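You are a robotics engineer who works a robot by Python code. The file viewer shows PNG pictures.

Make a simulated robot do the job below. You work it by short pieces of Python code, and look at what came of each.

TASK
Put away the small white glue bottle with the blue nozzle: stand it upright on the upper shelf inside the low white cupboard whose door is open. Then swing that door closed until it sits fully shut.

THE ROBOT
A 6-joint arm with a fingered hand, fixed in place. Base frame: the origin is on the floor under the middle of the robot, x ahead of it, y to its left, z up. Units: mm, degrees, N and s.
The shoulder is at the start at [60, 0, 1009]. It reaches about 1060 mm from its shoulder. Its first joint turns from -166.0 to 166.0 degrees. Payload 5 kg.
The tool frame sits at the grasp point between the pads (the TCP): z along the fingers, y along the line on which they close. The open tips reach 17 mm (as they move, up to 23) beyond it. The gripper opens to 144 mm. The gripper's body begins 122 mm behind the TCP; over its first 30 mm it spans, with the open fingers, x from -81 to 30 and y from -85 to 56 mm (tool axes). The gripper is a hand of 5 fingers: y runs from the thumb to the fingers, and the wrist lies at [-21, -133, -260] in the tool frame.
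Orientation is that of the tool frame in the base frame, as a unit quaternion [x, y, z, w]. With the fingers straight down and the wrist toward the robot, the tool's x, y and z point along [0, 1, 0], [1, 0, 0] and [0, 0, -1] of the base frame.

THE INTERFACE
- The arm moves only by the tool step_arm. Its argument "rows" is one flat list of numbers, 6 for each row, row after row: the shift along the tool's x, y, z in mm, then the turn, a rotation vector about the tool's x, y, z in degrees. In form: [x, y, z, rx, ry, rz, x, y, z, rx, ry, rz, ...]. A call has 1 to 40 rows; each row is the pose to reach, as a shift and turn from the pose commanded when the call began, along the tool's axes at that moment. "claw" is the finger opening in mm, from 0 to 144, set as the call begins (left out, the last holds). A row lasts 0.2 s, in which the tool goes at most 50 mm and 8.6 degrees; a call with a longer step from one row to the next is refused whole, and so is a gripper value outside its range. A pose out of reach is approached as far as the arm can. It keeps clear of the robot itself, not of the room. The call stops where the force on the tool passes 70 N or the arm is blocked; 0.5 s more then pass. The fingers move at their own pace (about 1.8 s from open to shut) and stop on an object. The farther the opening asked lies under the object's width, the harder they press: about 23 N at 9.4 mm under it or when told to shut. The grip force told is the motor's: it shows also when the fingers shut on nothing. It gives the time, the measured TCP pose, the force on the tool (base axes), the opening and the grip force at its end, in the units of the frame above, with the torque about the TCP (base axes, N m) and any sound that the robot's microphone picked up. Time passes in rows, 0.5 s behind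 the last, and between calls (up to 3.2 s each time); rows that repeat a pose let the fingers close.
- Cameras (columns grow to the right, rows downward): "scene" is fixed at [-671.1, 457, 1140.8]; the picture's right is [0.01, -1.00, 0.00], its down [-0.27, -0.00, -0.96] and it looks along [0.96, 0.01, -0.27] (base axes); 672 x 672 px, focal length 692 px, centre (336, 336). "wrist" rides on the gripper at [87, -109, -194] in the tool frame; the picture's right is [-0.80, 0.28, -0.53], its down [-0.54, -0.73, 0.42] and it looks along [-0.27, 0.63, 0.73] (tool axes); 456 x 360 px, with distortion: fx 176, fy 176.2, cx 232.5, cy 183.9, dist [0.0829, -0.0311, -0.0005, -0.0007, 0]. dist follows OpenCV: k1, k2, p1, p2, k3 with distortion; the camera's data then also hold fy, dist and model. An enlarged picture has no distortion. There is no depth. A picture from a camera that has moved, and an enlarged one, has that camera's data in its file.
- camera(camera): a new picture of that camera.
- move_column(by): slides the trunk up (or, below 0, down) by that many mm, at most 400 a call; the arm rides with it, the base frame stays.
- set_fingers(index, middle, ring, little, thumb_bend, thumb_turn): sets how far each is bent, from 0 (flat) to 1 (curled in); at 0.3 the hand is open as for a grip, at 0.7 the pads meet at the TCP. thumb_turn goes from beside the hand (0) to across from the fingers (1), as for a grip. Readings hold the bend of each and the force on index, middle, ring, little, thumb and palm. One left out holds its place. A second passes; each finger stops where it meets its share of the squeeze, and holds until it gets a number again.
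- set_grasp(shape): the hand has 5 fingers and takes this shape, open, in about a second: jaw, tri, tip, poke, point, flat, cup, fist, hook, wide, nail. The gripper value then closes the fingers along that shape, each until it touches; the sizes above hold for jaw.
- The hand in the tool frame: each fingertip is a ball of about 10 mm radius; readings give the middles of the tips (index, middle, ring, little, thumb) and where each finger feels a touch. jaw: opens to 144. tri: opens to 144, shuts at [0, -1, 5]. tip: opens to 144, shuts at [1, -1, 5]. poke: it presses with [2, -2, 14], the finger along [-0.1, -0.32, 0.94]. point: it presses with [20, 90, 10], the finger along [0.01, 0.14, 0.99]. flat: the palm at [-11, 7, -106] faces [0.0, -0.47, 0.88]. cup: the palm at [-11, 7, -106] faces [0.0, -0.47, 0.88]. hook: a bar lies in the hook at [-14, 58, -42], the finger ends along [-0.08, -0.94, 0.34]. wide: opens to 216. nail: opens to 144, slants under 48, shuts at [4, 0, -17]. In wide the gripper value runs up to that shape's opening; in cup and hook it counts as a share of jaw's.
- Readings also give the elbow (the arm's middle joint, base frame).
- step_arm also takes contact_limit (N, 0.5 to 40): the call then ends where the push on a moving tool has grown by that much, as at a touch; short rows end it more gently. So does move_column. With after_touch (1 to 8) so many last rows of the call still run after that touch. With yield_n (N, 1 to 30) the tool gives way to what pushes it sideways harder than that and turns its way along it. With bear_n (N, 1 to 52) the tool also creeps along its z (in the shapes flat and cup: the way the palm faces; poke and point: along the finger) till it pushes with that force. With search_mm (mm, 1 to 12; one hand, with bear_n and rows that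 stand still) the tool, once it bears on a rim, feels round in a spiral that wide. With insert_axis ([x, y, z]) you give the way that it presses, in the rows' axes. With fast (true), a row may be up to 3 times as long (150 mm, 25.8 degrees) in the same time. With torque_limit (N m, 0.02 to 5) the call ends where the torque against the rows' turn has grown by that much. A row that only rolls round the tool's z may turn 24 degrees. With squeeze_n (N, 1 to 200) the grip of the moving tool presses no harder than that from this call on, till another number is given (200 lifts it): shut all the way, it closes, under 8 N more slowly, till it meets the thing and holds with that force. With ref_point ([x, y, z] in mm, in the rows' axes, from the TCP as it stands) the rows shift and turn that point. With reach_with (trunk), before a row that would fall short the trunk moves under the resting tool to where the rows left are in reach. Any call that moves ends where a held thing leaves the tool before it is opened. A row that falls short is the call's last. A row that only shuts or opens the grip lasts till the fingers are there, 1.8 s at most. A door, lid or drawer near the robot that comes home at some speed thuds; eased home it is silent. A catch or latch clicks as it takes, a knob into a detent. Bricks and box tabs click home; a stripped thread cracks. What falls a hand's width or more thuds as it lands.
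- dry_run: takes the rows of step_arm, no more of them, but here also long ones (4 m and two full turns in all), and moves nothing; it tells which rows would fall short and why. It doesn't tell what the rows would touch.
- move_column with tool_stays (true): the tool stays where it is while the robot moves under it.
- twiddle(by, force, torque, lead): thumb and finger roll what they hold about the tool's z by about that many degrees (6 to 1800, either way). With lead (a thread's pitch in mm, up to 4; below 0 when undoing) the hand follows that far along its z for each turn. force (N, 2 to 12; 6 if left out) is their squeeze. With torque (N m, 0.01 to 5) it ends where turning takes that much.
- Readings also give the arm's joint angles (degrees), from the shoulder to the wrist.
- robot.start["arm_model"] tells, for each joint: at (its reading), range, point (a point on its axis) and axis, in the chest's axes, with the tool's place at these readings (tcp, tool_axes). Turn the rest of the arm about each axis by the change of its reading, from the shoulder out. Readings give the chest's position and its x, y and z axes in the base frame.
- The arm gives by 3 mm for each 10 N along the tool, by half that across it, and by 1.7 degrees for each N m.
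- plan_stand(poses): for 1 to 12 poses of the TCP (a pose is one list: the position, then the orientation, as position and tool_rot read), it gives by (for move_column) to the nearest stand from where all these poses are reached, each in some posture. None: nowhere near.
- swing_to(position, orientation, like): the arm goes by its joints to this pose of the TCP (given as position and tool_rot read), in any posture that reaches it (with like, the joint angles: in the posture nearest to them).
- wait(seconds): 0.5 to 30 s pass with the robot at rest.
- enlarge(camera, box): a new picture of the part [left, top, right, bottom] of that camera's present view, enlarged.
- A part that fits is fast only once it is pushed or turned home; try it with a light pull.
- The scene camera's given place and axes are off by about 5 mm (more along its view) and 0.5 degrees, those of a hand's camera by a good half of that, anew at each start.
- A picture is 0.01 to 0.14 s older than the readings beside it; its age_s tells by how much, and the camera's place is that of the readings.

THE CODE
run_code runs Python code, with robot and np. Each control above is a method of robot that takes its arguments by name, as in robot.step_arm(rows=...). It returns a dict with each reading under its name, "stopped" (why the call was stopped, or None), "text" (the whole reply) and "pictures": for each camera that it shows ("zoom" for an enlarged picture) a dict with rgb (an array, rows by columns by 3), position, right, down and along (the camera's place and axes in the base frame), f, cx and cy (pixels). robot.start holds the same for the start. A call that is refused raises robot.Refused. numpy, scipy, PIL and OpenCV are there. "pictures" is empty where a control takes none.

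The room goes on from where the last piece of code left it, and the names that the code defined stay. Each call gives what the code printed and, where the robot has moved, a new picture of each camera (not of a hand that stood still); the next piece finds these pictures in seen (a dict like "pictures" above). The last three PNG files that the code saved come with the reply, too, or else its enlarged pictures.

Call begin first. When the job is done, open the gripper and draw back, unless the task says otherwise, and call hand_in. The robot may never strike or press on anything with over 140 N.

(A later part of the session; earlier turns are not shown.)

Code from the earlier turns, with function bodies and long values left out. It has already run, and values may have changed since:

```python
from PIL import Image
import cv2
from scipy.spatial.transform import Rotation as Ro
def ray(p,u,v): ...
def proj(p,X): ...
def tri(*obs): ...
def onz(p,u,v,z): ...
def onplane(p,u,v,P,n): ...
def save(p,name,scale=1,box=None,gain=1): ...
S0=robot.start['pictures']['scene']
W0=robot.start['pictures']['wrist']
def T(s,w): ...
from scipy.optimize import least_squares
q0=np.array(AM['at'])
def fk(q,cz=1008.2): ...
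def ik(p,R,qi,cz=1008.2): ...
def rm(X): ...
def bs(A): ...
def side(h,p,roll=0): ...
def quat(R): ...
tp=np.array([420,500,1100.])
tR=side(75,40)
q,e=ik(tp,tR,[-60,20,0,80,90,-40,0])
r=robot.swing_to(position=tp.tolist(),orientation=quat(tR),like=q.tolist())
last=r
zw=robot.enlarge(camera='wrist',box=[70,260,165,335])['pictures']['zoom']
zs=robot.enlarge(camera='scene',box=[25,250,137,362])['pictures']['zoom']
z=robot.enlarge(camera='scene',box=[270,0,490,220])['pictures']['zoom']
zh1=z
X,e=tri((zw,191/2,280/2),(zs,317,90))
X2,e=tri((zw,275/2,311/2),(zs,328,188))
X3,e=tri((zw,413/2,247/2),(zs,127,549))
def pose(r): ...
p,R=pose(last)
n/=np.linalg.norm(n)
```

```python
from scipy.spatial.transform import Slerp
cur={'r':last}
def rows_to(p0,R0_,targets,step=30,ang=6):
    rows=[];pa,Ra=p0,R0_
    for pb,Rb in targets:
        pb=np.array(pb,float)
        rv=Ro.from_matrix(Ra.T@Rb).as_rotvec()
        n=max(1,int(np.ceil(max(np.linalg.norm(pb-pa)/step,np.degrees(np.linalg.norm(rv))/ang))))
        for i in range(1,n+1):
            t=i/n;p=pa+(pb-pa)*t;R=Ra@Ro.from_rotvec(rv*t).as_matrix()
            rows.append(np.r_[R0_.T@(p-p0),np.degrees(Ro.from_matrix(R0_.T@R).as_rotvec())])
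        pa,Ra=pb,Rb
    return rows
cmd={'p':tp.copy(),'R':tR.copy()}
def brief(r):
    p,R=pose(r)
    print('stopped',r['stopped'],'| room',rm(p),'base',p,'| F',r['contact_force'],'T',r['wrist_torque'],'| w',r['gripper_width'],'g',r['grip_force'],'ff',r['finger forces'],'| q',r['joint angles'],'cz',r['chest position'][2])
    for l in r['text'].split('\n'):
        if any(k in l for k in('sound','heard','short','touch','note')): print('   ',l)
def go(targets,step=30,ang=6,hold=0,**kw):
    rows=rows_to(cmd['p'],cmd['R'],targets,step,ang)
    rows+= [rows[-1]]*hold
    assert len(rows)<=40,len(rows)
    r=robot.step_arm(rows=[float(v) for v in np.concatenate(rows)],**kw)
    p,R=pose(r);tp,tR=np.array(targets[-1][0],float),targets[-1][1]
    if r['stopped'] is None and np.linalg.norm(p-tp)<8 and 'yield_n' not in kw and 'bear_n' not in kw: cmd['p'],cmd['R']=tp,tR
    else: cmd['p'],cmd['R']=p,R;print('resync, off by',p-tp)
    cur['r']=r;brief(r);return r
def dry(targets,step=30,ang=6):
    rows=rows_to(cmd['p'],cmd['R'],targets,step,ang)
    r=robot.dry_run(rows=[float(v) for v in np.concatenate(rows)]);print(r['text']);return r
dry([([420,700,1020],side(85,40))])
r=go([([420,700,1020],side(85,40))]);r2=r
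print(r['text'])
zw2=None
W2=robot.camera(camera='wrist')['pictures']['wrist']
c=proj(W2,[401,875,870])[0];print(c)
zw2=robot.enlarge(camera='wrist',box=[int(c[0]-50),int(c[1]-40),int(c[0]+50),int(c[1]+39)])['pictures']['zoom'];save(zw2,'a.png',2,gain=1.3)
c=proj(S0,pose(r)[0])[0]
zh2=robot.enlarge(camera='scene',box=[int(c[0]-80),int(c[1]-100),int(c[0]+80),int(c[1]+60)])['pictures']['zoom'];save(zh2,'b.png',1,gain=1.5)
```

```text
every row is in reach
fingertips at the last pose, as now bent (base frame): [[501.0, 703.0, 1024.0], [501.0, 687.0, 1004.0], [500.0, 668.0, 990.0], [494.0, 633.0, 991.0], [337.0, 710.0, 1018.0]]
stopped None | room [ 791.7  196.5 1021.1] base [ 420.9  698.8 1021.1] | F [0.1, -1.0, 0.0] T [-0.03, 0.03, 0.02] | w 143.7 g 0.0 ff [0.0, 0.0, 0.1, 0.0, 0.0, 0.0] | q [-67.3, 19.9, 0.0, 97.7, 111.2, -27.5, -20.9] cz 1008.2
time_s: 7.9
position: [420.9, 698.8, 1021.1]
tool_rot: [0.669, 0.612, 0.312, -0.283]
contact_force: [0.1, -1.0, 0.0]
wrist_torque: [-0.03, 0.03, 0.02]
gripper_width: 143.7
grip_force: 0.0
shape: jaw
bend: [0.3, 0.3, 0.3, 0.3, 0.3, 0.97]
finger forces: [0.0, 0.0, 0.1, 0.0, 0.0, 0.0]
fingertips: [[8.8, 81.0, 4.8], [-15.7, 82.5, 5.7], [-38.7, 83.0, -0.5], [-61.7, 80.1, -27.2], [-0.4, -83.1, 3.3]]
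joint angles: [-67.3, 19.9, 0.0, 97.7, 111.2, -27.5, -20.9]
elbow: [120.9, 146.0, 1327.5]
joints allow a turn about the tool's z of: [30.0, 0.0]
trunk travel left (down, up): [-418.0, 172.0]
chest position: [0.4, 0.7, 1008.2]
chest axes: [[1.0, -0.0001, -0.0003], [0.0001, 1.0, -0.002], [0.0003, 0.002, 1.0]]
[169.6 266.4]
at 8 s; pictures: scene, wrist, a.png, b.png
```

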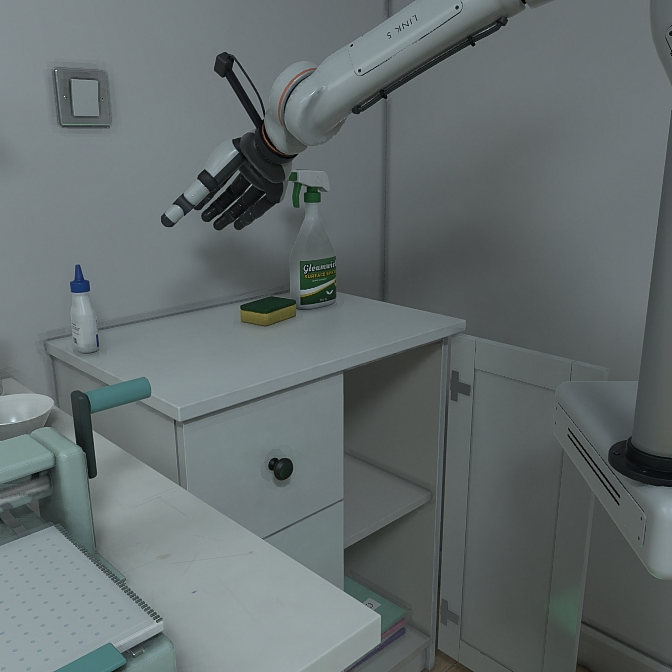

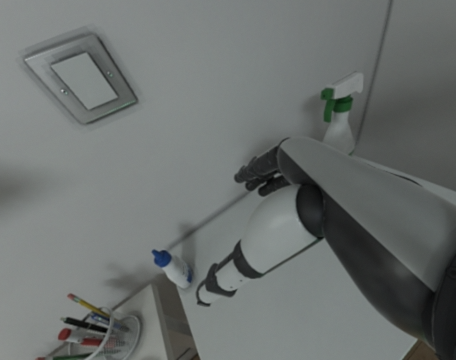

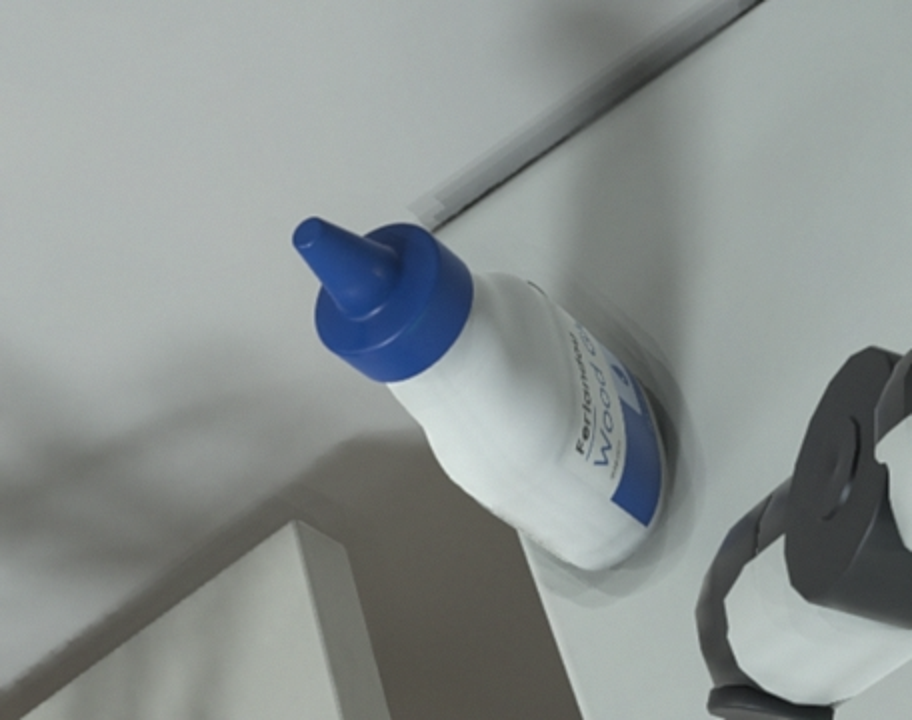

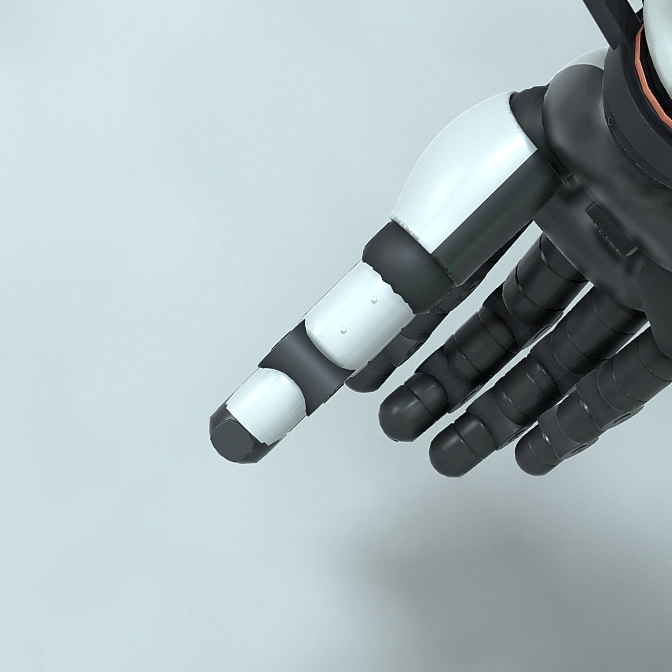

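```python
def corr(p,x):
    R=np.stack([p['right'],p['down'],p['along']],1)
    Rn=R@Ro.from_rotvec(np.radians(x[3:6])).as_matrix()
    q=dict(p);q['position']=np.array(p['position'])+R@x[:3];q['right'],q['down'],q['along']=Rn.T
    return q
def isscene(p): return abs(p['position'][0]+671.1)<.5
def ftips(r):
    p,R=pose(r);return p+np.array(r['fingertips'])@R.T
known=[]
for X_,uv in zip(ftips(last),[(172,472),(199,511),(233,537),(297,538),(80,495)]): known.append((zh1,X_,uv,1.5))
for X_,uv in zip(ftips(r2)[1:],[(403,418),(453,453),(536,455),(238,435)]): known.append((zh2,X_,uv,1.5))
f0=ftips(robot.start)
for X_,uv in zip(f0[[0,1,2,4]],[(1129/2,340/2),(1160/2,343/2),(1187/2,334/2),(1211/2,348/2)]): known.append((S0,X_,uv,2))
for X_,uv in zip(f0[:3],[(718/3,531/3),(753/3,556/3),(791/3,573/3)]): known.append((W0,X_,uv,2))
feat={'tip':[(zs,317,90),(zw,95.5,140),(zw2,154.5,117)],
'table':[(zw,155,266),(zw2,147,260.5)],
'lab':[(zs,433,584),(zw,299.5,238),(zw2,323.5,262.5)],
'lab2':[(zs,426,509),(zw,276,229.5),(zw2,305.5,249)],
'BL':[(zs,127,549),(zw,206.5,123.5)],
'FR':[(S0,465.5,320.5),(W0,153,175.3)],
'shelfFR':[(S0,431,494),(W0,124,207.3)],
'doorfar':[(S0,607.5,370.5),(W0,174.3,284.3)],
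'screwL':[(S0,65.5,97.5),(W2,63,91.5)],'screwR':[(S0,102.5,99),(W2,110,74)],
}
def BA(verbose=True):
    names=list(feat);X0=np.array([tri(*feat[n])[0] for n in names])
    def res(x):
        cs,cw=x[:6],x[6:12];out=[cs[:3]/np.array([4,4,8]),cs[3:]/.5,cw[:3]/2.5,cw[3:]/.3]
        C=lambda p:corr(p,cs if isscene(p) else cw)
        for p,X_,uv,s in known:
            o,d=ray(C(p),*uv);v=X_-o;out.append((v-d*(v@d))/s)
        for n,X_ in zip(names,x[12:].reshape(-1,3)):
            for p,u,v_ in feat[n]:
                o,d=ray(C(p),u,v_);v=X_-o;s=np.hypot(1,.7*np.linalg.norm(v)/p['f']);out.append((v-d*(v@d))/s)
        return np.concatenate(out)
    s=least_squares(res,np.r_[np.zeros(12),X0.ravel()],loss='soft_l1')
    global CS,CW;CS,CW=s.x[:6],s.x[6:12]
    print('scene',np.round(CS,2).tolist(),'wrist',np.round(CW,2).tolist(),s.cost)
    for n in names:
        X_,e=tri(*[(C(p),u,v) for p,u,v in feat[n]]);print(n,X_,'room',rm(X_),e)
def C(p): return corr(p,CS if isscene(p) else CW)
BA()
```

```text
scene [1.0, 1.4, 16.62, -0.33, 0.01, 0.41] wrist [-0.48, -0.68, -1.99, 0.14, -0.12, 0.32] 8.511270641573196
tip [403.  871.4 942.3] room [901.2 331.2 942.3] [0.1 0.  0. ]
table [ 388.8 1001.2  754.1] room [982.9 433.  754.1] [0.1 0.1]
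lab [389.6 850.4 812.5] room [876.8 325.9 812.5] [0.4 0.4 0.7]
lab2 [389.4 850.  833.2] room [876.4 325.7 833.2] [0.3 0.6 0.7]
BL [454.5 959.5 802.8] room [999.8 357.1 802.8] [0.3 0.3]
FR [599.5 231.5 798.2] room [ 587.6 -260.2  798.2] [0.7 0.7]
shelfFR [607.7 283.7 431.1] room [ 630.3 -229.1  431.1] [0.9 0.9]
doorfar [388.7  38.9 771.7] room [ 302.4 -247.3  771.7] [1. 1.]
screwL [ 504.1  900.4 1193.2] room [ 993.2  280.3 1193.2] [0.7 0.7]
screwR [ 545.9  855.3 1192.4] room [ 990.8  218.8 1192.4] [0.7 0.7]
at 8 s; pictures: none, as the robot has not moved
```

```python
BX=np.array([403,871.4])
sil=[(zs,[(276,430),(285,510),(293,585),(431,420),(439,500),(446,585)]),
(zw,[(u/2,v/2) for u,v in [(420,489),(470,508),(520,522),(490,283),(530,300),(570,316)]]),
(zw2,[(u/2,v/2) for u,v in [(470,497),(510,525),(550,553),(550,297),(580,323),(610,352)]])]
def res(x):
    out=[]
    A=Ro.from_euler('z',x[4],degrees=True).as_matrix()[:2,:2]
    for p,uvs in sil:
        for u,v in uvs:
            o,d=ray(C(p),u,v);n=np.array([-d[1],d[0]]);n/=np.linalg.norm(n)
            dist=abs(n@(x[:2]-o[:2]));m=A.T@n
            out.append(dist-np.hypot(x[2]*m[0],x[3]*m[1]))
    out+=list((x[:2]-BX)*1)
    return out
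s=least_squares(res,[403,871.4,26,19,40]);print(s.x,np.array(s.fun))
E=s.x
def overlay(p,polys,name,scale=2,gain=1.3,cols=None):
    im=np.clip(p['rgb']*float(gain),0,255).astype(np.uint8);im=cv2.resize(im,None,fx=scale,fy=scale,interpolation=cv2.INTER_CUBIC)
    for i,P in enumerate(polys):
        P=np.array(P,float)
        uv=proj(C(p),P)*scale-.5
        cv2.polylines(im,[np.round(uv*16).astype(np.int32)],False,(255,0,0) if cols is None else cols[i],1,cv2.LINE_AA,4)
    Image.fromarray(im).save(name)
def ell(c,a,b,ang,z):
    t=np.linspace(0,2*np.pi,60);A=Ro.from_euler('z',ang,degrees=True).as_matrix()
    return np.stack([a*np.cos(t),b*np.sin(t),0*t],1)@A.T+[c[0],c[1],z]
pol=[ell(E[:2],*E[2:],z) for z in (800,804,830,860)]+[ell(BX,14.7,14.7,0,z) for z in (900,913)]
overlay(zw2,pol,'a.png');overlay(zs,pol,'b.png',1);overlay(zw,pol,'c.png')
```

```text
[403.1 871.9  30.   17.8  39.3] [-0.   0.1  0.3  0.2  0.  -0.5 -0.4  0.2 -0.2 -0.1  0.1  0.5 -0.2  0.   0.3 -0.   0.1 -0.3  0.1  0.5]
at 8 s; pictures: a.png, b.png, c.png
```

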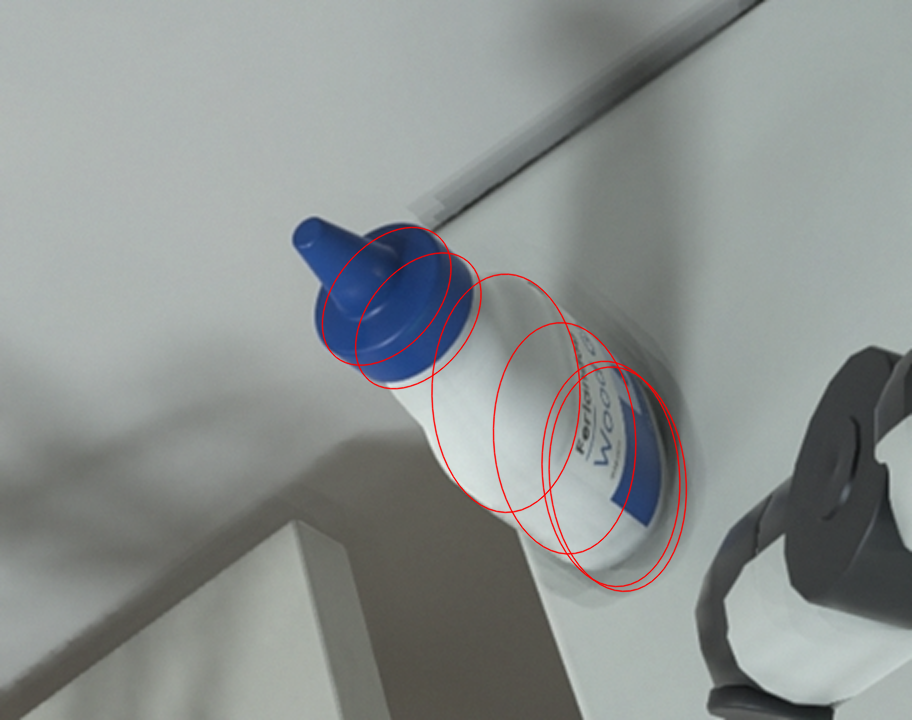

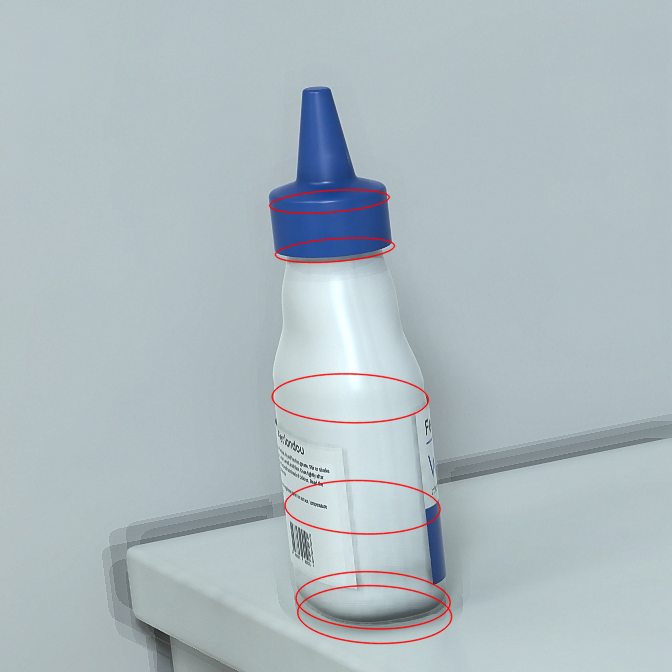

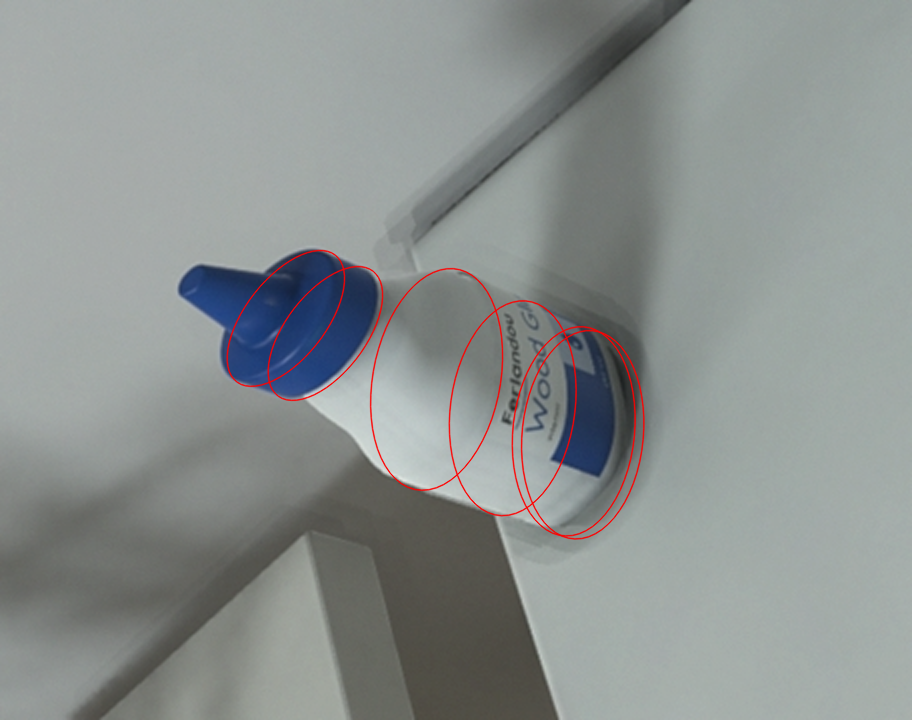

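```python
qn=np.array(cur['r']['joint angles'])
for pit in (25,30,35,40):
    for h in (55,60,65,70):
        q,e=ik(np.array([401,869,853]),side(h,pit),qn);pts=fk(q)[2]
        print(pit,h,q,round(e,1),'wrist',rm(pts[5]))
r=robot.set_grasp(shape='tri');print(r['fingertips'],r['bend'])
for w in (36,80):
    r=go([(cmd['p'],cmd['R'])],hold=5,claw=w);print(r['fingertips'],r['bend'])
c=proj(S0,pose(r)[0])[0]
z=robot.enlarge(camera='scene',box=[int(c[0]-60),int(c[1]-100),int(c[0]+100),int(c[1]+60)])['pictures']['zoom'];save(z,'b.png',1,gain=1.5)
```

```text
25 55 [-83.   76.6   0.   34.2 123.  -74.3  19. ] 0.0 wrist [633.7 419.7 943.6]
25 60 [-81.9  70.3   0.   46.1 115.2 -66.3  21.6] 0.0 wrist [627.  396.3 943.6]
25 65 [-80.5  66.    0.   54.2 107.5 -59.3  23.7] 0.0 wrist [622.3 372.5 943.6]
25 70 [-79.   62.8   0.   60.4  99.3 -52.8  25.8] 0.0 wrist [619.8 348.3 943.6]
30 55 [-82.7  77.9   0.   28.7 129.9 -75.9  10. ] 0.0 wrist [642.4 421.2 964.6]
30 60 [-81.6  70.5   0.   42.6 122.2 -66.9  12.3] 0.0 wrist [635.5 398.6 964.6]
30 65 [-80.4  65.9   0.   51.3 115.  -59.2  13.4] 0.0 wrist [630.6 375.5 964.6]
30 70 [-78.9  62.5   0.   57.7 107.7 -52.1  14.5] 0.0 wrist [627.8 352.  964.6]
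35 55 [-82.3  85.5   0.   11.8 139.8 -81.5  -2.3] 0.2 wrist [652.8 422.9 984.8]
35 60 [-81.3  71.9   0.   37.  130.  -69.    2.7] 0.0 wrist [645.8 401.4 984.8]
35 65 [-80.1  66.6   0.   46.9 123.3 -60.6   3. ] 0.0 wrist [640.6 379.1 984.8]
35 70 [-78.8  62.9   0.   53.9 116.9 -53.    3. ] 0.0 wrist [637.4 356.5 984.8]
40 55 [-81.7  84.1   0.   11.8 144.4 -82.8  -7.5] 8.2 wrist [ 657.5  417.2 1002.6]
40 60 [-81.   75.5   0.   27.6 138.7 -73.5  -7.1] 0.0 wrist [ 657.7  404.6 1003.9]
40 65 [-79.9  68.5   0.   40.6 132.1 -63.8  -7. ] 0.0 wrist [ 652.2  383.3 1003.9]
40 70 [-78.7  64.2   0.   48.7 126.5 -55.7  -8.1] 0.0 wrist [ 648.6  361.7 1003.9]
[[11.8, 81.3, 4.2], [-12.8, 82.1, 6.4], [-35.1, -11.2, -71.6], [-52.5, -13.3, -80.4], [-0.4, -83.1, 3.3]] [0.31, 0.3, 0.92, 0.93, 0.31, 0.97]
stopped None | room [ 791.   197.7 1020.4] base [ 419.5  699.1 1020.4] | F [-0.5, -0.1, 0.1] T [-0.01, -0.01, -0.05] | w 34.2 g 0.0 ff [0.1, 0.0, 0.0, 0.0, 0.0, 0.0] | q [-67.3, 19.9, 0.0, 97.8, 110.6, -27.5, -20.2] cz 1008.2
[[11.4, 28.4, 6.1], [-13.2, 27.8, 5.7], [-35.1, -10.3, -79.0], [-51.6, -12.0, -87.9], [0.3, -28.3, 5.1]] [0.6, 0.6, 0.95, 0.96, 0.61, 1.0]
stopped None | room [ 791.   197.7 1020.4] base [ 419.5  699.1 1020.4] | F [-1.6, -0.5, -0.7] T [-0.01, -0.01, 0.01] | w 76.8 g 0.1 ff [0.0, 0.0, 0.0, 0.0, 0.1, 0.0] | q [-67.3, 19.9, 0.0, 97.8, 110.6, -27.5, -20.2] cz 1008.2
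[[12.3, 48.7, 6.2], [-12.3, 50.2, 5.6], [-35.1, -10.3, -79.0], [-51.6, -12.0, -87.9], [0.0, -51.2, 5.5]] [0.48, 0.48, 0.95, 0.96, 0.49, 1.0]
at 14 s; pictures: scene, wrist, b.png
```

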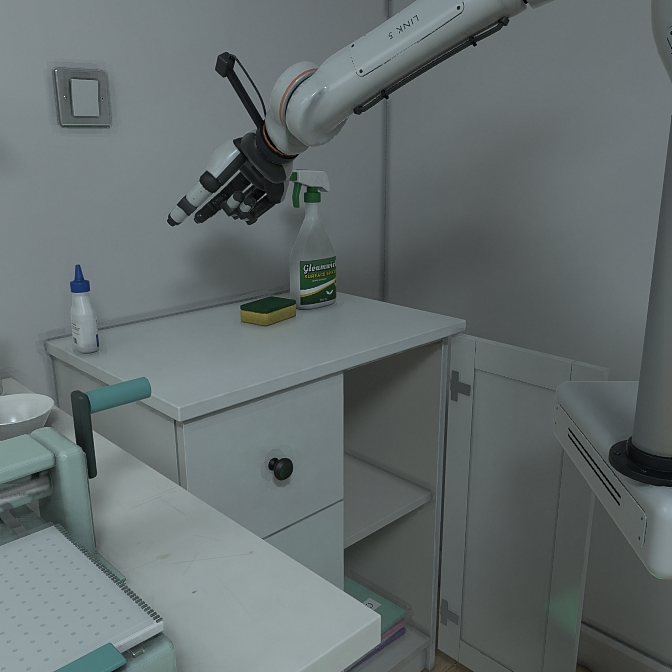

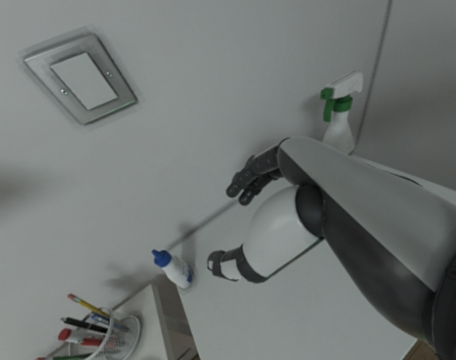

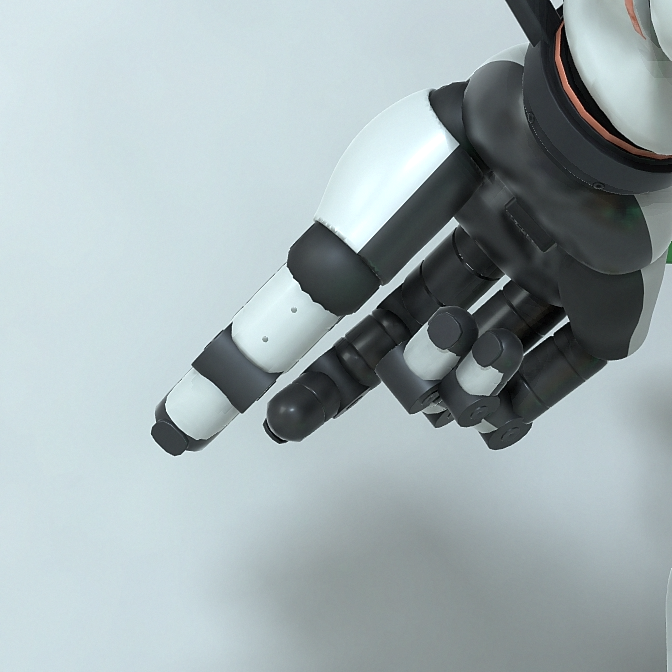

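```python
GR=side(59,35);GP=np.array([403,871.6,848.5])-5.5*GR[:,2]
pre=GP-90*GR[:,2]
dry([(pre+[0,0,30],GR),(pre,GR),(GP,GR)])
r=go([(pre+[0,0,30],GR),(pre,GR)],step=20,ang=4,claw=90,hold=1);r3=r
W3=robot.camera(camera='wrist')['pictures']['wrist']
c=proj(W3,[403,871,870])[0];print(c)
zw3=robot.enlarge(camera='wrist',box=[int(c[0]-75),int(c[1]-50),int(c[0]+77),int(c[1]+70)])['pictures']['zoom']
pol=[ell(E[:2],*E[2:],z) for z in (804,860)]+[ell(BX,14.7,14.7,0,z) for z in (902,915)]+[ell(BX,3.4,3.4,0,942)]
overlay(zw3,pol,'a.png')
zh3=robot.enlarge(camera='scene',box=[40,200,240,400])['pictures']['zoom'];save(zh3,'b.png',1,gain=1.5)
```

```text
every row is in reach
fingertips at the last pose, as now bent (base frame): [[449.0, 853.0, 858.0], [442.0, 840.0, 838.0], [348.0, 800.0, 868.0], [338.0, 787.0, 860.0], [359.0, 898.0, 849.0]]
stopped None | room [824.2 312.7 901.7] base [361.7 803.9 901.7] | F [-0.8, 0.5, 0.2] T [0.02, 0.02, -0.01] | w 90.3 g 0.0 ff [0.1, 0.0, 0.1, 0.0, 0.1, 0.0] | q [-84.0, 51.7, 0.0, 66.9, 125.0, -69.1, 14.9] cz 1008.3
[194.5 229. ]
at 17 s; pictures: scene, wrist, a.png, b.png
```

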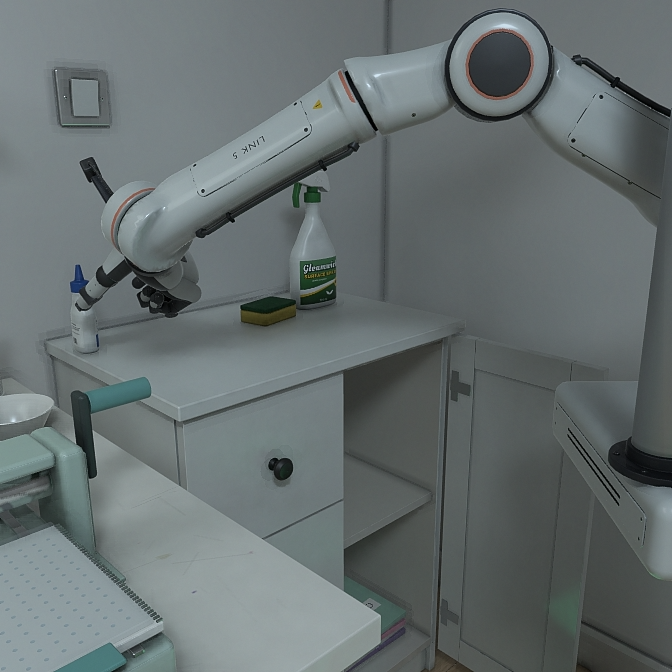

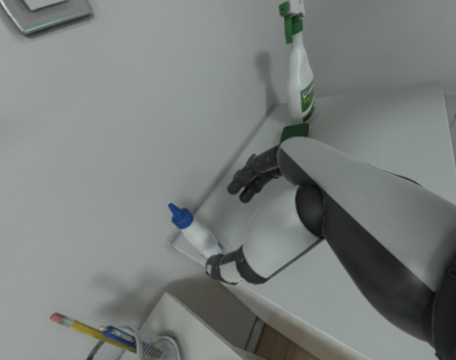

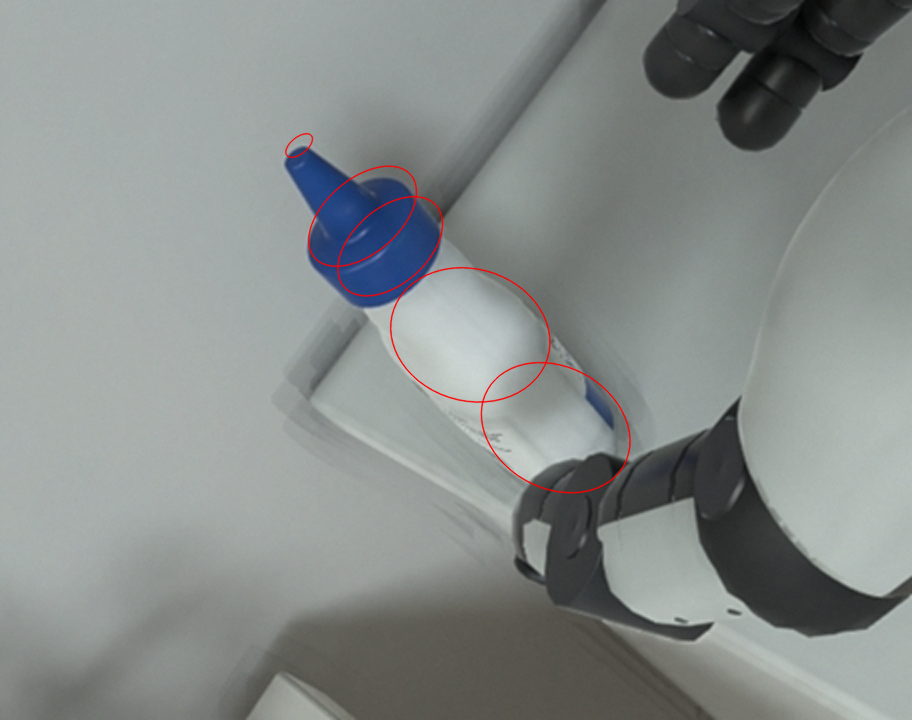

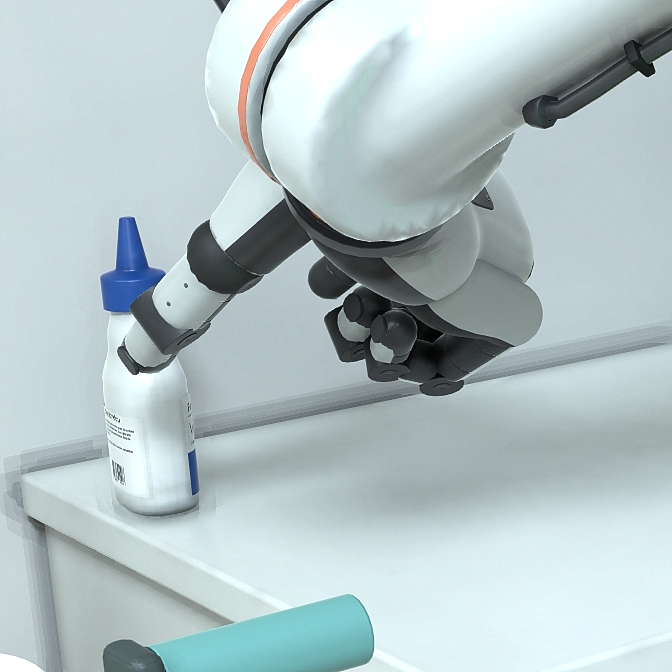

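```python
r=robot.wait(seconds=.5);brief(r);print(pose(r)[0]-cmd['p'],np.degrees(Ro.from_matrix(pose(r)[1]@cmd['R'].T).as_rotvec()))
zw3b=robot.enlarge(camera='wrist',box=[119,179,271,299])['pictures']['zoom']
print(zw3b['position'],zw3['position'],zw3b['along']*1000,zw3['along']*1000)
overlay(zw3b,pol,'a.png')
feat['tip'].append((zw3b,148.5,78.5));feat['BL'].append((zw3b,156,198.5));feat['table'].append((zw3b,140,336.5))
BA()
```

```text
stopped None | room [824.1 312.5 902.1] base [361.7 803.7 902.1] | F [-0.1, -0.4, -0.7] T [-0.02, 0.0, -0.02] | w 90.3 g 0.0 ff [0.0, 0.0, 0.1, 0.0, 0.1, 0.0] | q [-83.9, 51.6, 0.0, 67.0, 125.1, -69.1, 14.7] cz 1008.3
[-1.  -0.8 -1.2] [-0.1 -0.1  0.1]
[ 211.5  769.  1085.5] [ 210.8  767.3 1083.8] [ 767.9   61.9 -637.7] [ 769.7   60.  -635.5]
scene [2.65, 1.41, 14.74, -0.36, -0.08, 0.37] wrist [0.02, -2.09, -0.96, 0.06, -0.13, 0.42] 11.034169350840816
tip [405.  873.9 940.9] room [904.3 331.6 940.9] [0.8 0.1 0.6 1.3]
table [389.7 999.8 756.5] room [982.5 431.4 756.5] [0.1 0.  0.1]
lab [391.1 851.9 811.2] room [878.9 325.8 811.2] [0.3 0.3 0.4]
lab2 [391.  851.4 831.9] room [878.5 325.6 831.9] [0.2 0.4 0.5]
BL [456.3 962.1 801.2] room [1003.   357.6  801.2] [0.3 0.4 0.6]
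FR [601.5 231.4 797.3] room [ 588.9 -261.7  797.3] [0.9 0.9]
shelfFR [609.6 283.8 429.1] room [ 631.8 -230.4  429.1] [1.4 1.4]
doorfar [389.7  38.6 771. ] room [ 302.9 -248.3  771. ] [0.4 0.4]
screwL [ 508.2  903.2 1193.2] room [ 998.   279.3 1193.2] [0.8 0.8]
screwR [ 550.9  858.  1192.3] room [ 996.2  217.2 1192.3] [1. 1.]
at 17 s; pictures: scene, wrist, a.png
```

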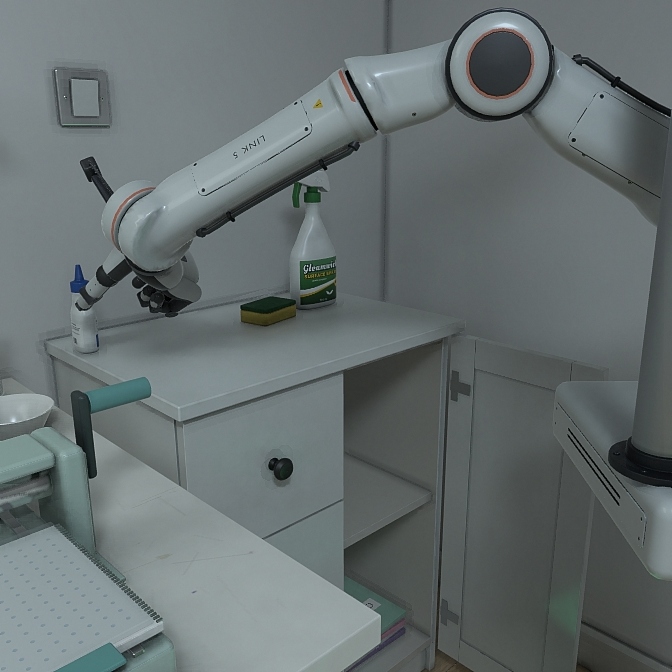

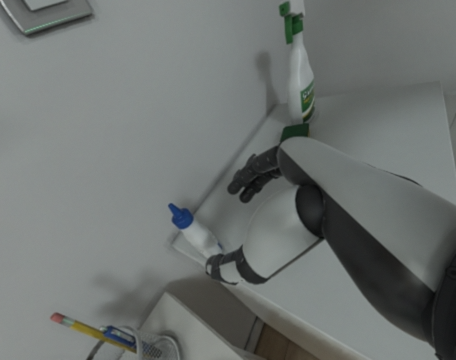

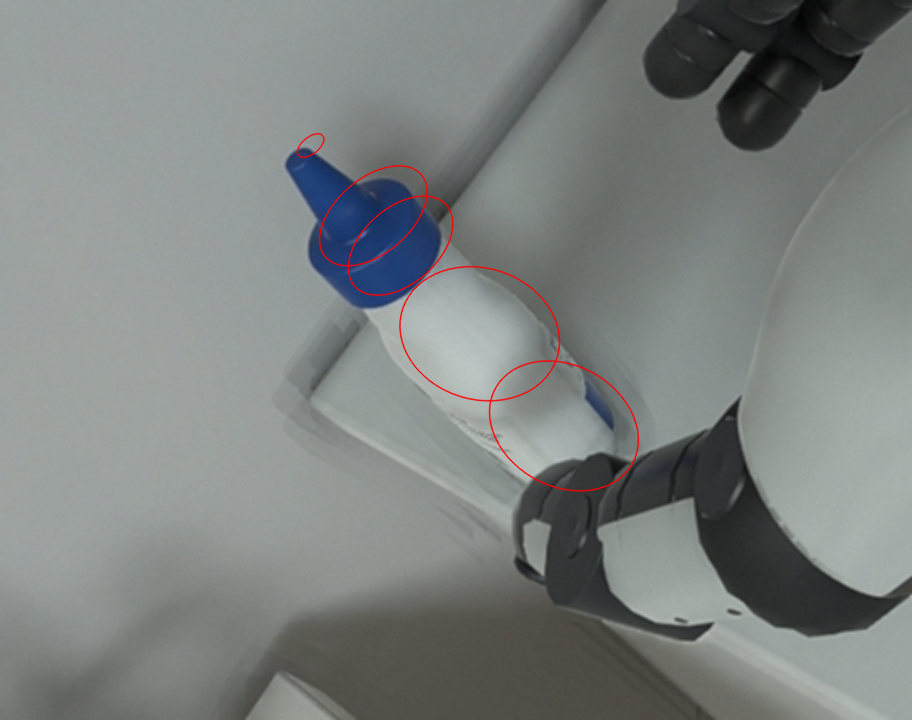

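```python
BX=np.array([404.5,873.5]);GP=np.array([404.5,873.5,847.5])-5.5*GR[:,2]
r=go([(GP-40*GR[:,2],GR),(GP,GR)],step=10,contact_limit=5,hold=1)
print(ftips(r))
zw4=robot.enlarge(camera='wrist',box=[150,140,302,290])['pictures']['zoom'];save(zw4,'a.png',2,gain=1.3)
zh4=robot.enlarge(camera='scene',box=[30,230,190,390])['pictures']['zoom'];save(zh4,'b.png',1,gain=1.5)
```

```text
stopped None | room [899.2 329.1 849.4] base [403.1 868.5 849.4] | F [0.0, 0.3, 0.8] T [-0.03, 0.0, -0.02] | w 90.3 g 0.0 ff [0.0, 0.1, 0.0, 0.1, 0.1, 0.0] | q [-81.4, 72.5, 0.0, 36.0, 130.6, -70.3, 3.2] cz 1008.3
[[456.1 850.4 855.3]
 [448.5 840.  835.6]
 [350.7 801.  865.9]
 [340.7 787.4 857.5]
 [357.7 900.6 846.4]]
at 21 s; pictures: scene, wrist, a.png, b.png
```

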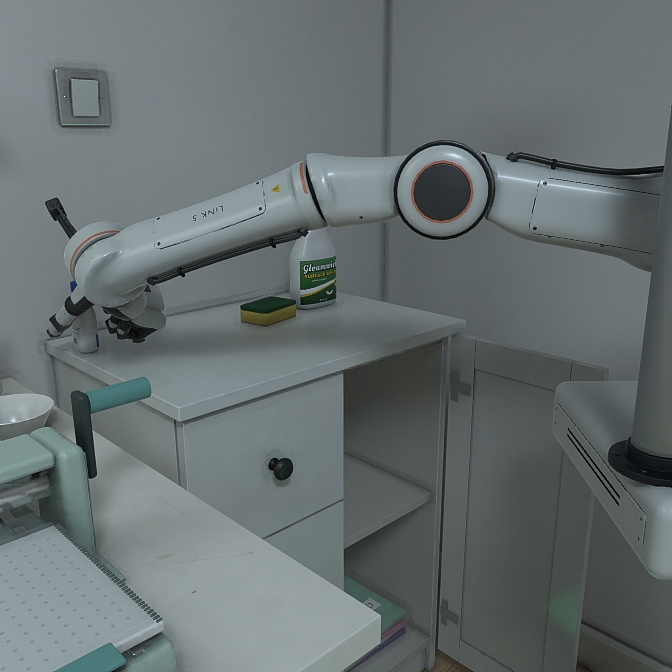

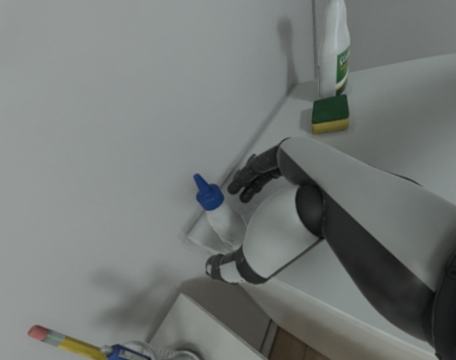

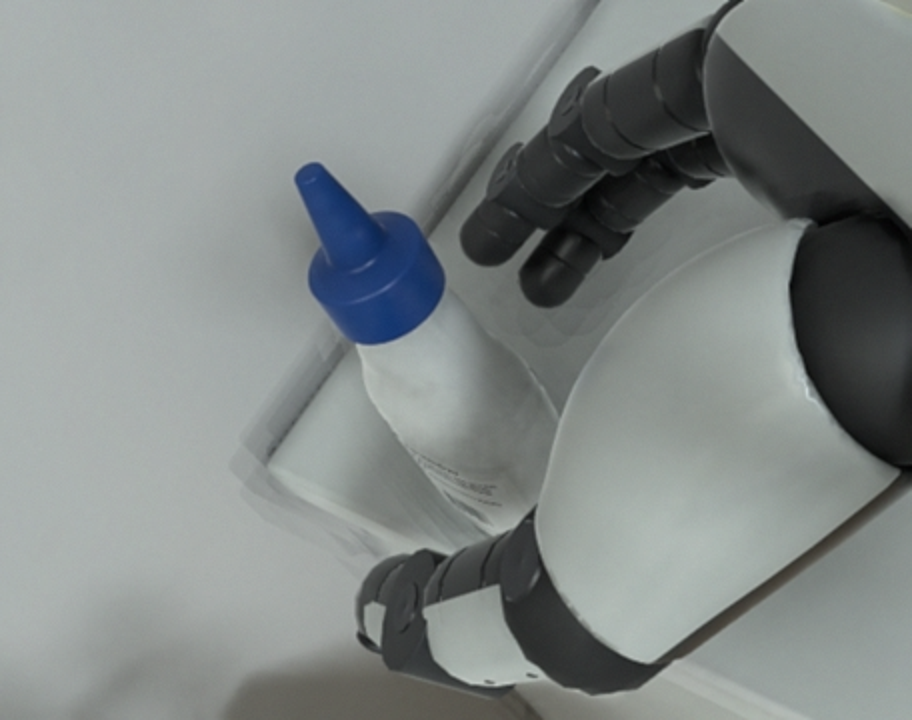

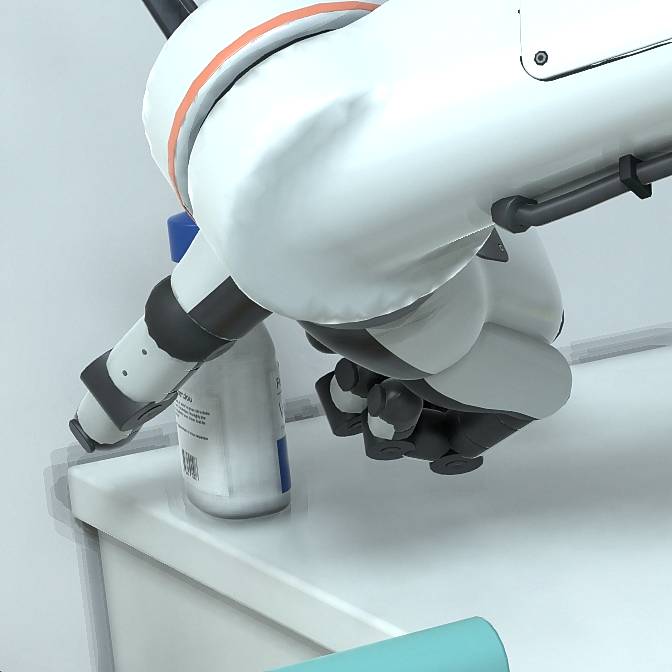

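```python
r=go([(GP,GR)],hold=2,claw=55)
r=go([(GP,GR)],hold=14,claw=0,squeeze_n=6);print(r['text'])
zw5=robot.enlarge(camera='wrist',box=[150,140,302,290])['pictures']['zoom'];save(zw5,'a.png',2,gain=1.3)
zh5=robot.enlarge(camera='scene',box=[30,230,190,390])['pictures']['zoom'];save(zh5,'b.png',1,gain=1.5)
```

```text
stopped None | room [899.1 329.3 849.3] base [402.9 868.6 849.3] | F [0.0, 0.1, -0.1] T [0.0, 0.0, -0.02] | w 54.6 g 0.1 ff [0.1, 0.1, 0.0, 0.1, 0.1, 0.0] | q [-81.4, 72.5, 0.0, 36.0, 130.6, -70.3, 3.3] cz 1008.3
stopped None | room [899.2 329.4 849.1] base [402.9 868.7 849.1] | F [0.2, 0.1, -0.2] T [0.0, -0.01, 0.01] | w 33.1 g 6.1 ff [2.4, 2.1, 0.0, 0.0, 4.3, 0.0] | q [-81.4, 72.5, 0.0, 36.0, 130.5, -70.3, 3.3] cz 1008.3
    touch: [[13.0, 19.2, 6.4], [-10.8, 17.1, 6.3], -, -, [-0.9, -18.3, 3.5]]
time_s: 27.3
position: [402.9, 868.7, 849.1]
tool_rot: [0.771, 0.438, 0.403, -0.226]
contact_force: [0.2, 0.1, -0.2]
mean force: [0.13, 0.08, -0.02]
wrist_torque: [0.0, -0.01, 0.01]
gripper_width: 33.1
grip_force: 6.1
shape: tri
bend: [0.6, 0.62, 1.0, 1.0, 0.61, 1.0]
finger forces: [2.4, 2.1, 0.0, 0.0, 4.3, 0.0]
fingertips: [[11.4, 28.0, 4.7], [-11.4, 24.6, 4.6], [-34.7, -5.9, -93.1], [-53.0, -7.1, -100.5], [0.3, -26.9, 3.7]]
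touch: [[13.0, 19.2, 6.4], [-10.8, 17.1, 6.3], -, -, [-0.9, -18.3, 3.5]]
joint angles: [-81.4, 72.5, 0.0, 36.0, 130.5, -70.3, 3.3]
elbow: [110.0, 345.7, 1075.4]
joints allow a turn about the tool's z of: [10.0, -210.0]
trunk travel left (down, up): [-418.0, 172.0]
chest position: [0.7, 2.6, 1008.3]
chest axes: [[1.0, 0.0, -0.0002], [0.0, 1.0, -0.0029], [0.0002, 0.0029, 1.0]]
at 27 s; pictures: scene, wrist, a.png, b.png
```

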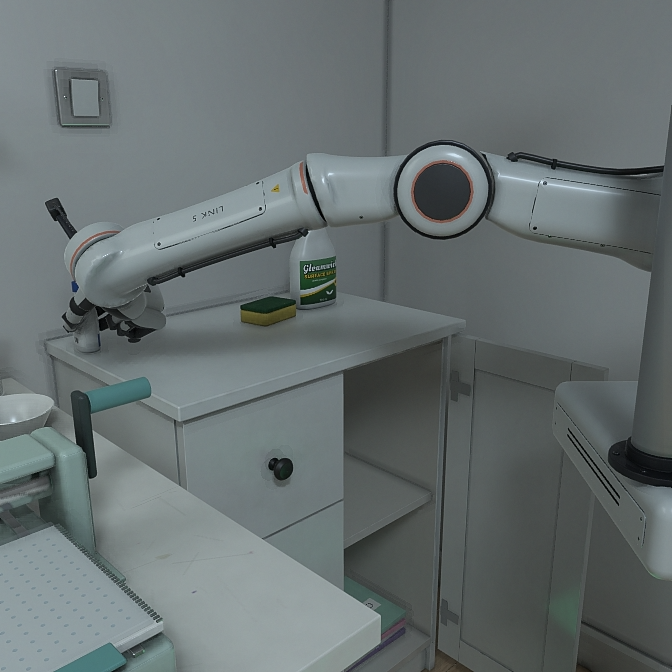

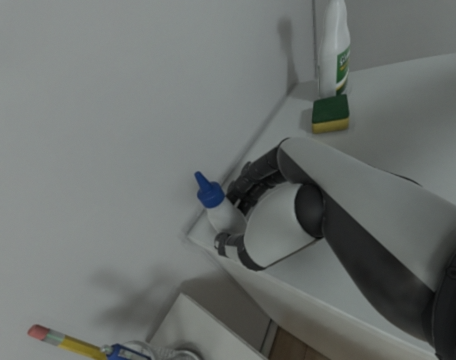

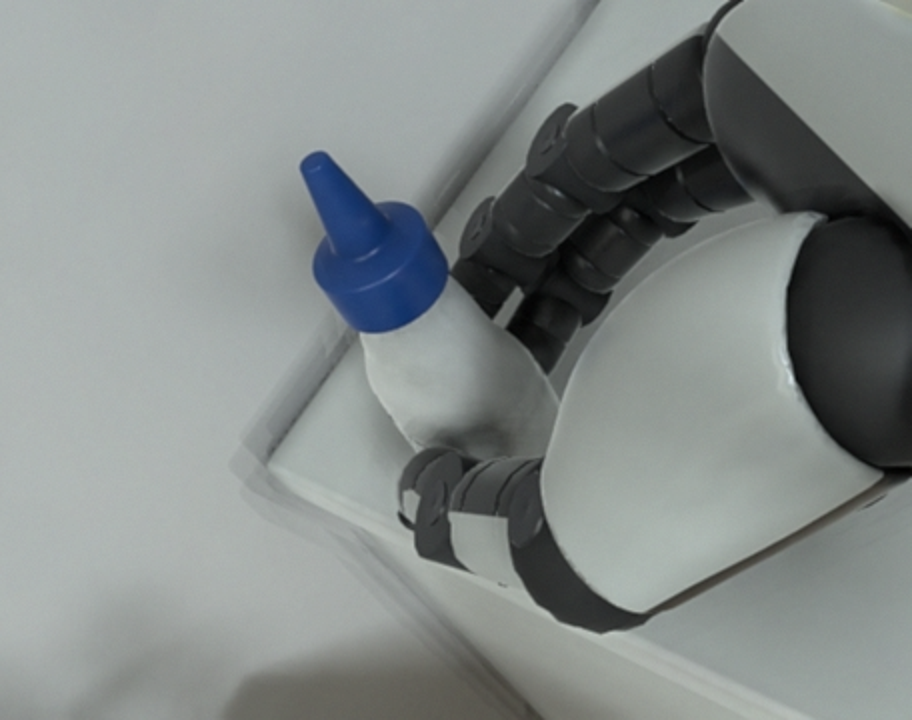

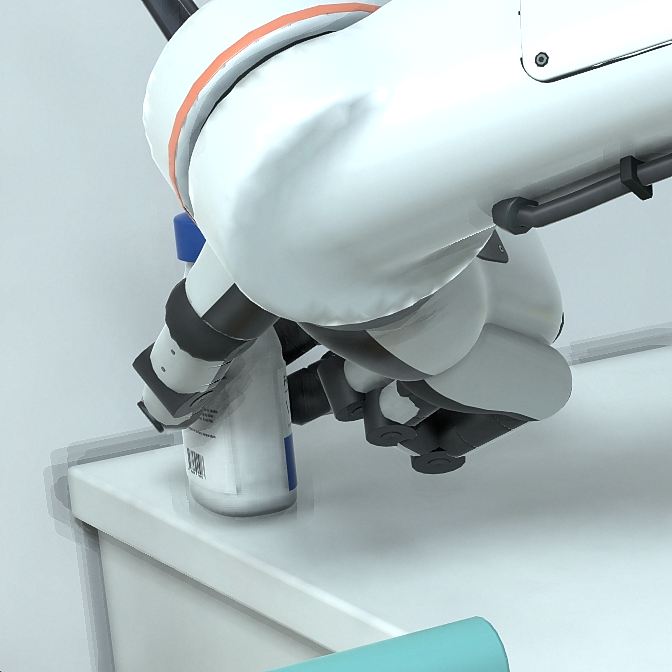

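```python
r=go([(GP,GR)],hold=4,claw=0,squeeze_n=11)
zw6=robot.enlarge(camera='wrist',box=[150,140,302,290])['pictures']['zoom']
r=go([(GP+[0,0,10],GR),(GP+[-5,-10,55],GR)],step=8,hold=4);print(r['mean force'],r['fingertips'])
zw7=robot.enlarge(camera='wrist',box=[150,140,302,290])['pictures']['zoom'];save(zw7,'a.png',2,gain=1.3)
zh7=robot.enlarge(camera='scene',box=[30,210,190,370])['pictures']['zoom'];save(zh7,'b.png',1,gain=1.5)
```

```text
stopped None | room [899.1 329.3 849.2] base [402.9 868.6 849.2] | F [0.4, -0.1, 0.1] T [-0.02, -0.02, -0.02] | w 31.5 g 10.8 ff [4.9, 4.8, 0.0, 0.0, 9.1, 0.0] | q [-81.4, 72.5, 0.0, 36.0, 130.6, -70.3, 3.2] cz 1008.3
    touch: [[11.9, 19.6, 5.7], [-10.4, 15.8, 7.3], -, -, [-0.5, -17.5, 1.7]]
stopped None | room [888.5 326.8 905.8] base [397.2 859.3 905.8] | F [0.0, 0.6, -1.9] T [0.0, 0.01, 0.0] | w 31.5 g 10.6 ff [4.8, 4.6, 0.1, 0.0, 9.3, 0.0] | q [-81.7, 64.8, 0.0, 42.5, 131.5, -71.1, 2.3] cz 1008.3
    touch: [[11.4, 18.5, 6.8], [-11.6, 16.7, 7.0], -, -, [-0.8, -16.9, 1.5]]
[-0.07, -0.27, -1.42] [[12.1, 27.1, 5.2], [-13.1, 23.5, 5.3], [-34.7, -5.9, -93.1], [-53.0, -7.1, -100.5], [-0.2, -26.2, 4.2]]
at 31 s; pictures: scene, wrist, a.png, b.png
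```

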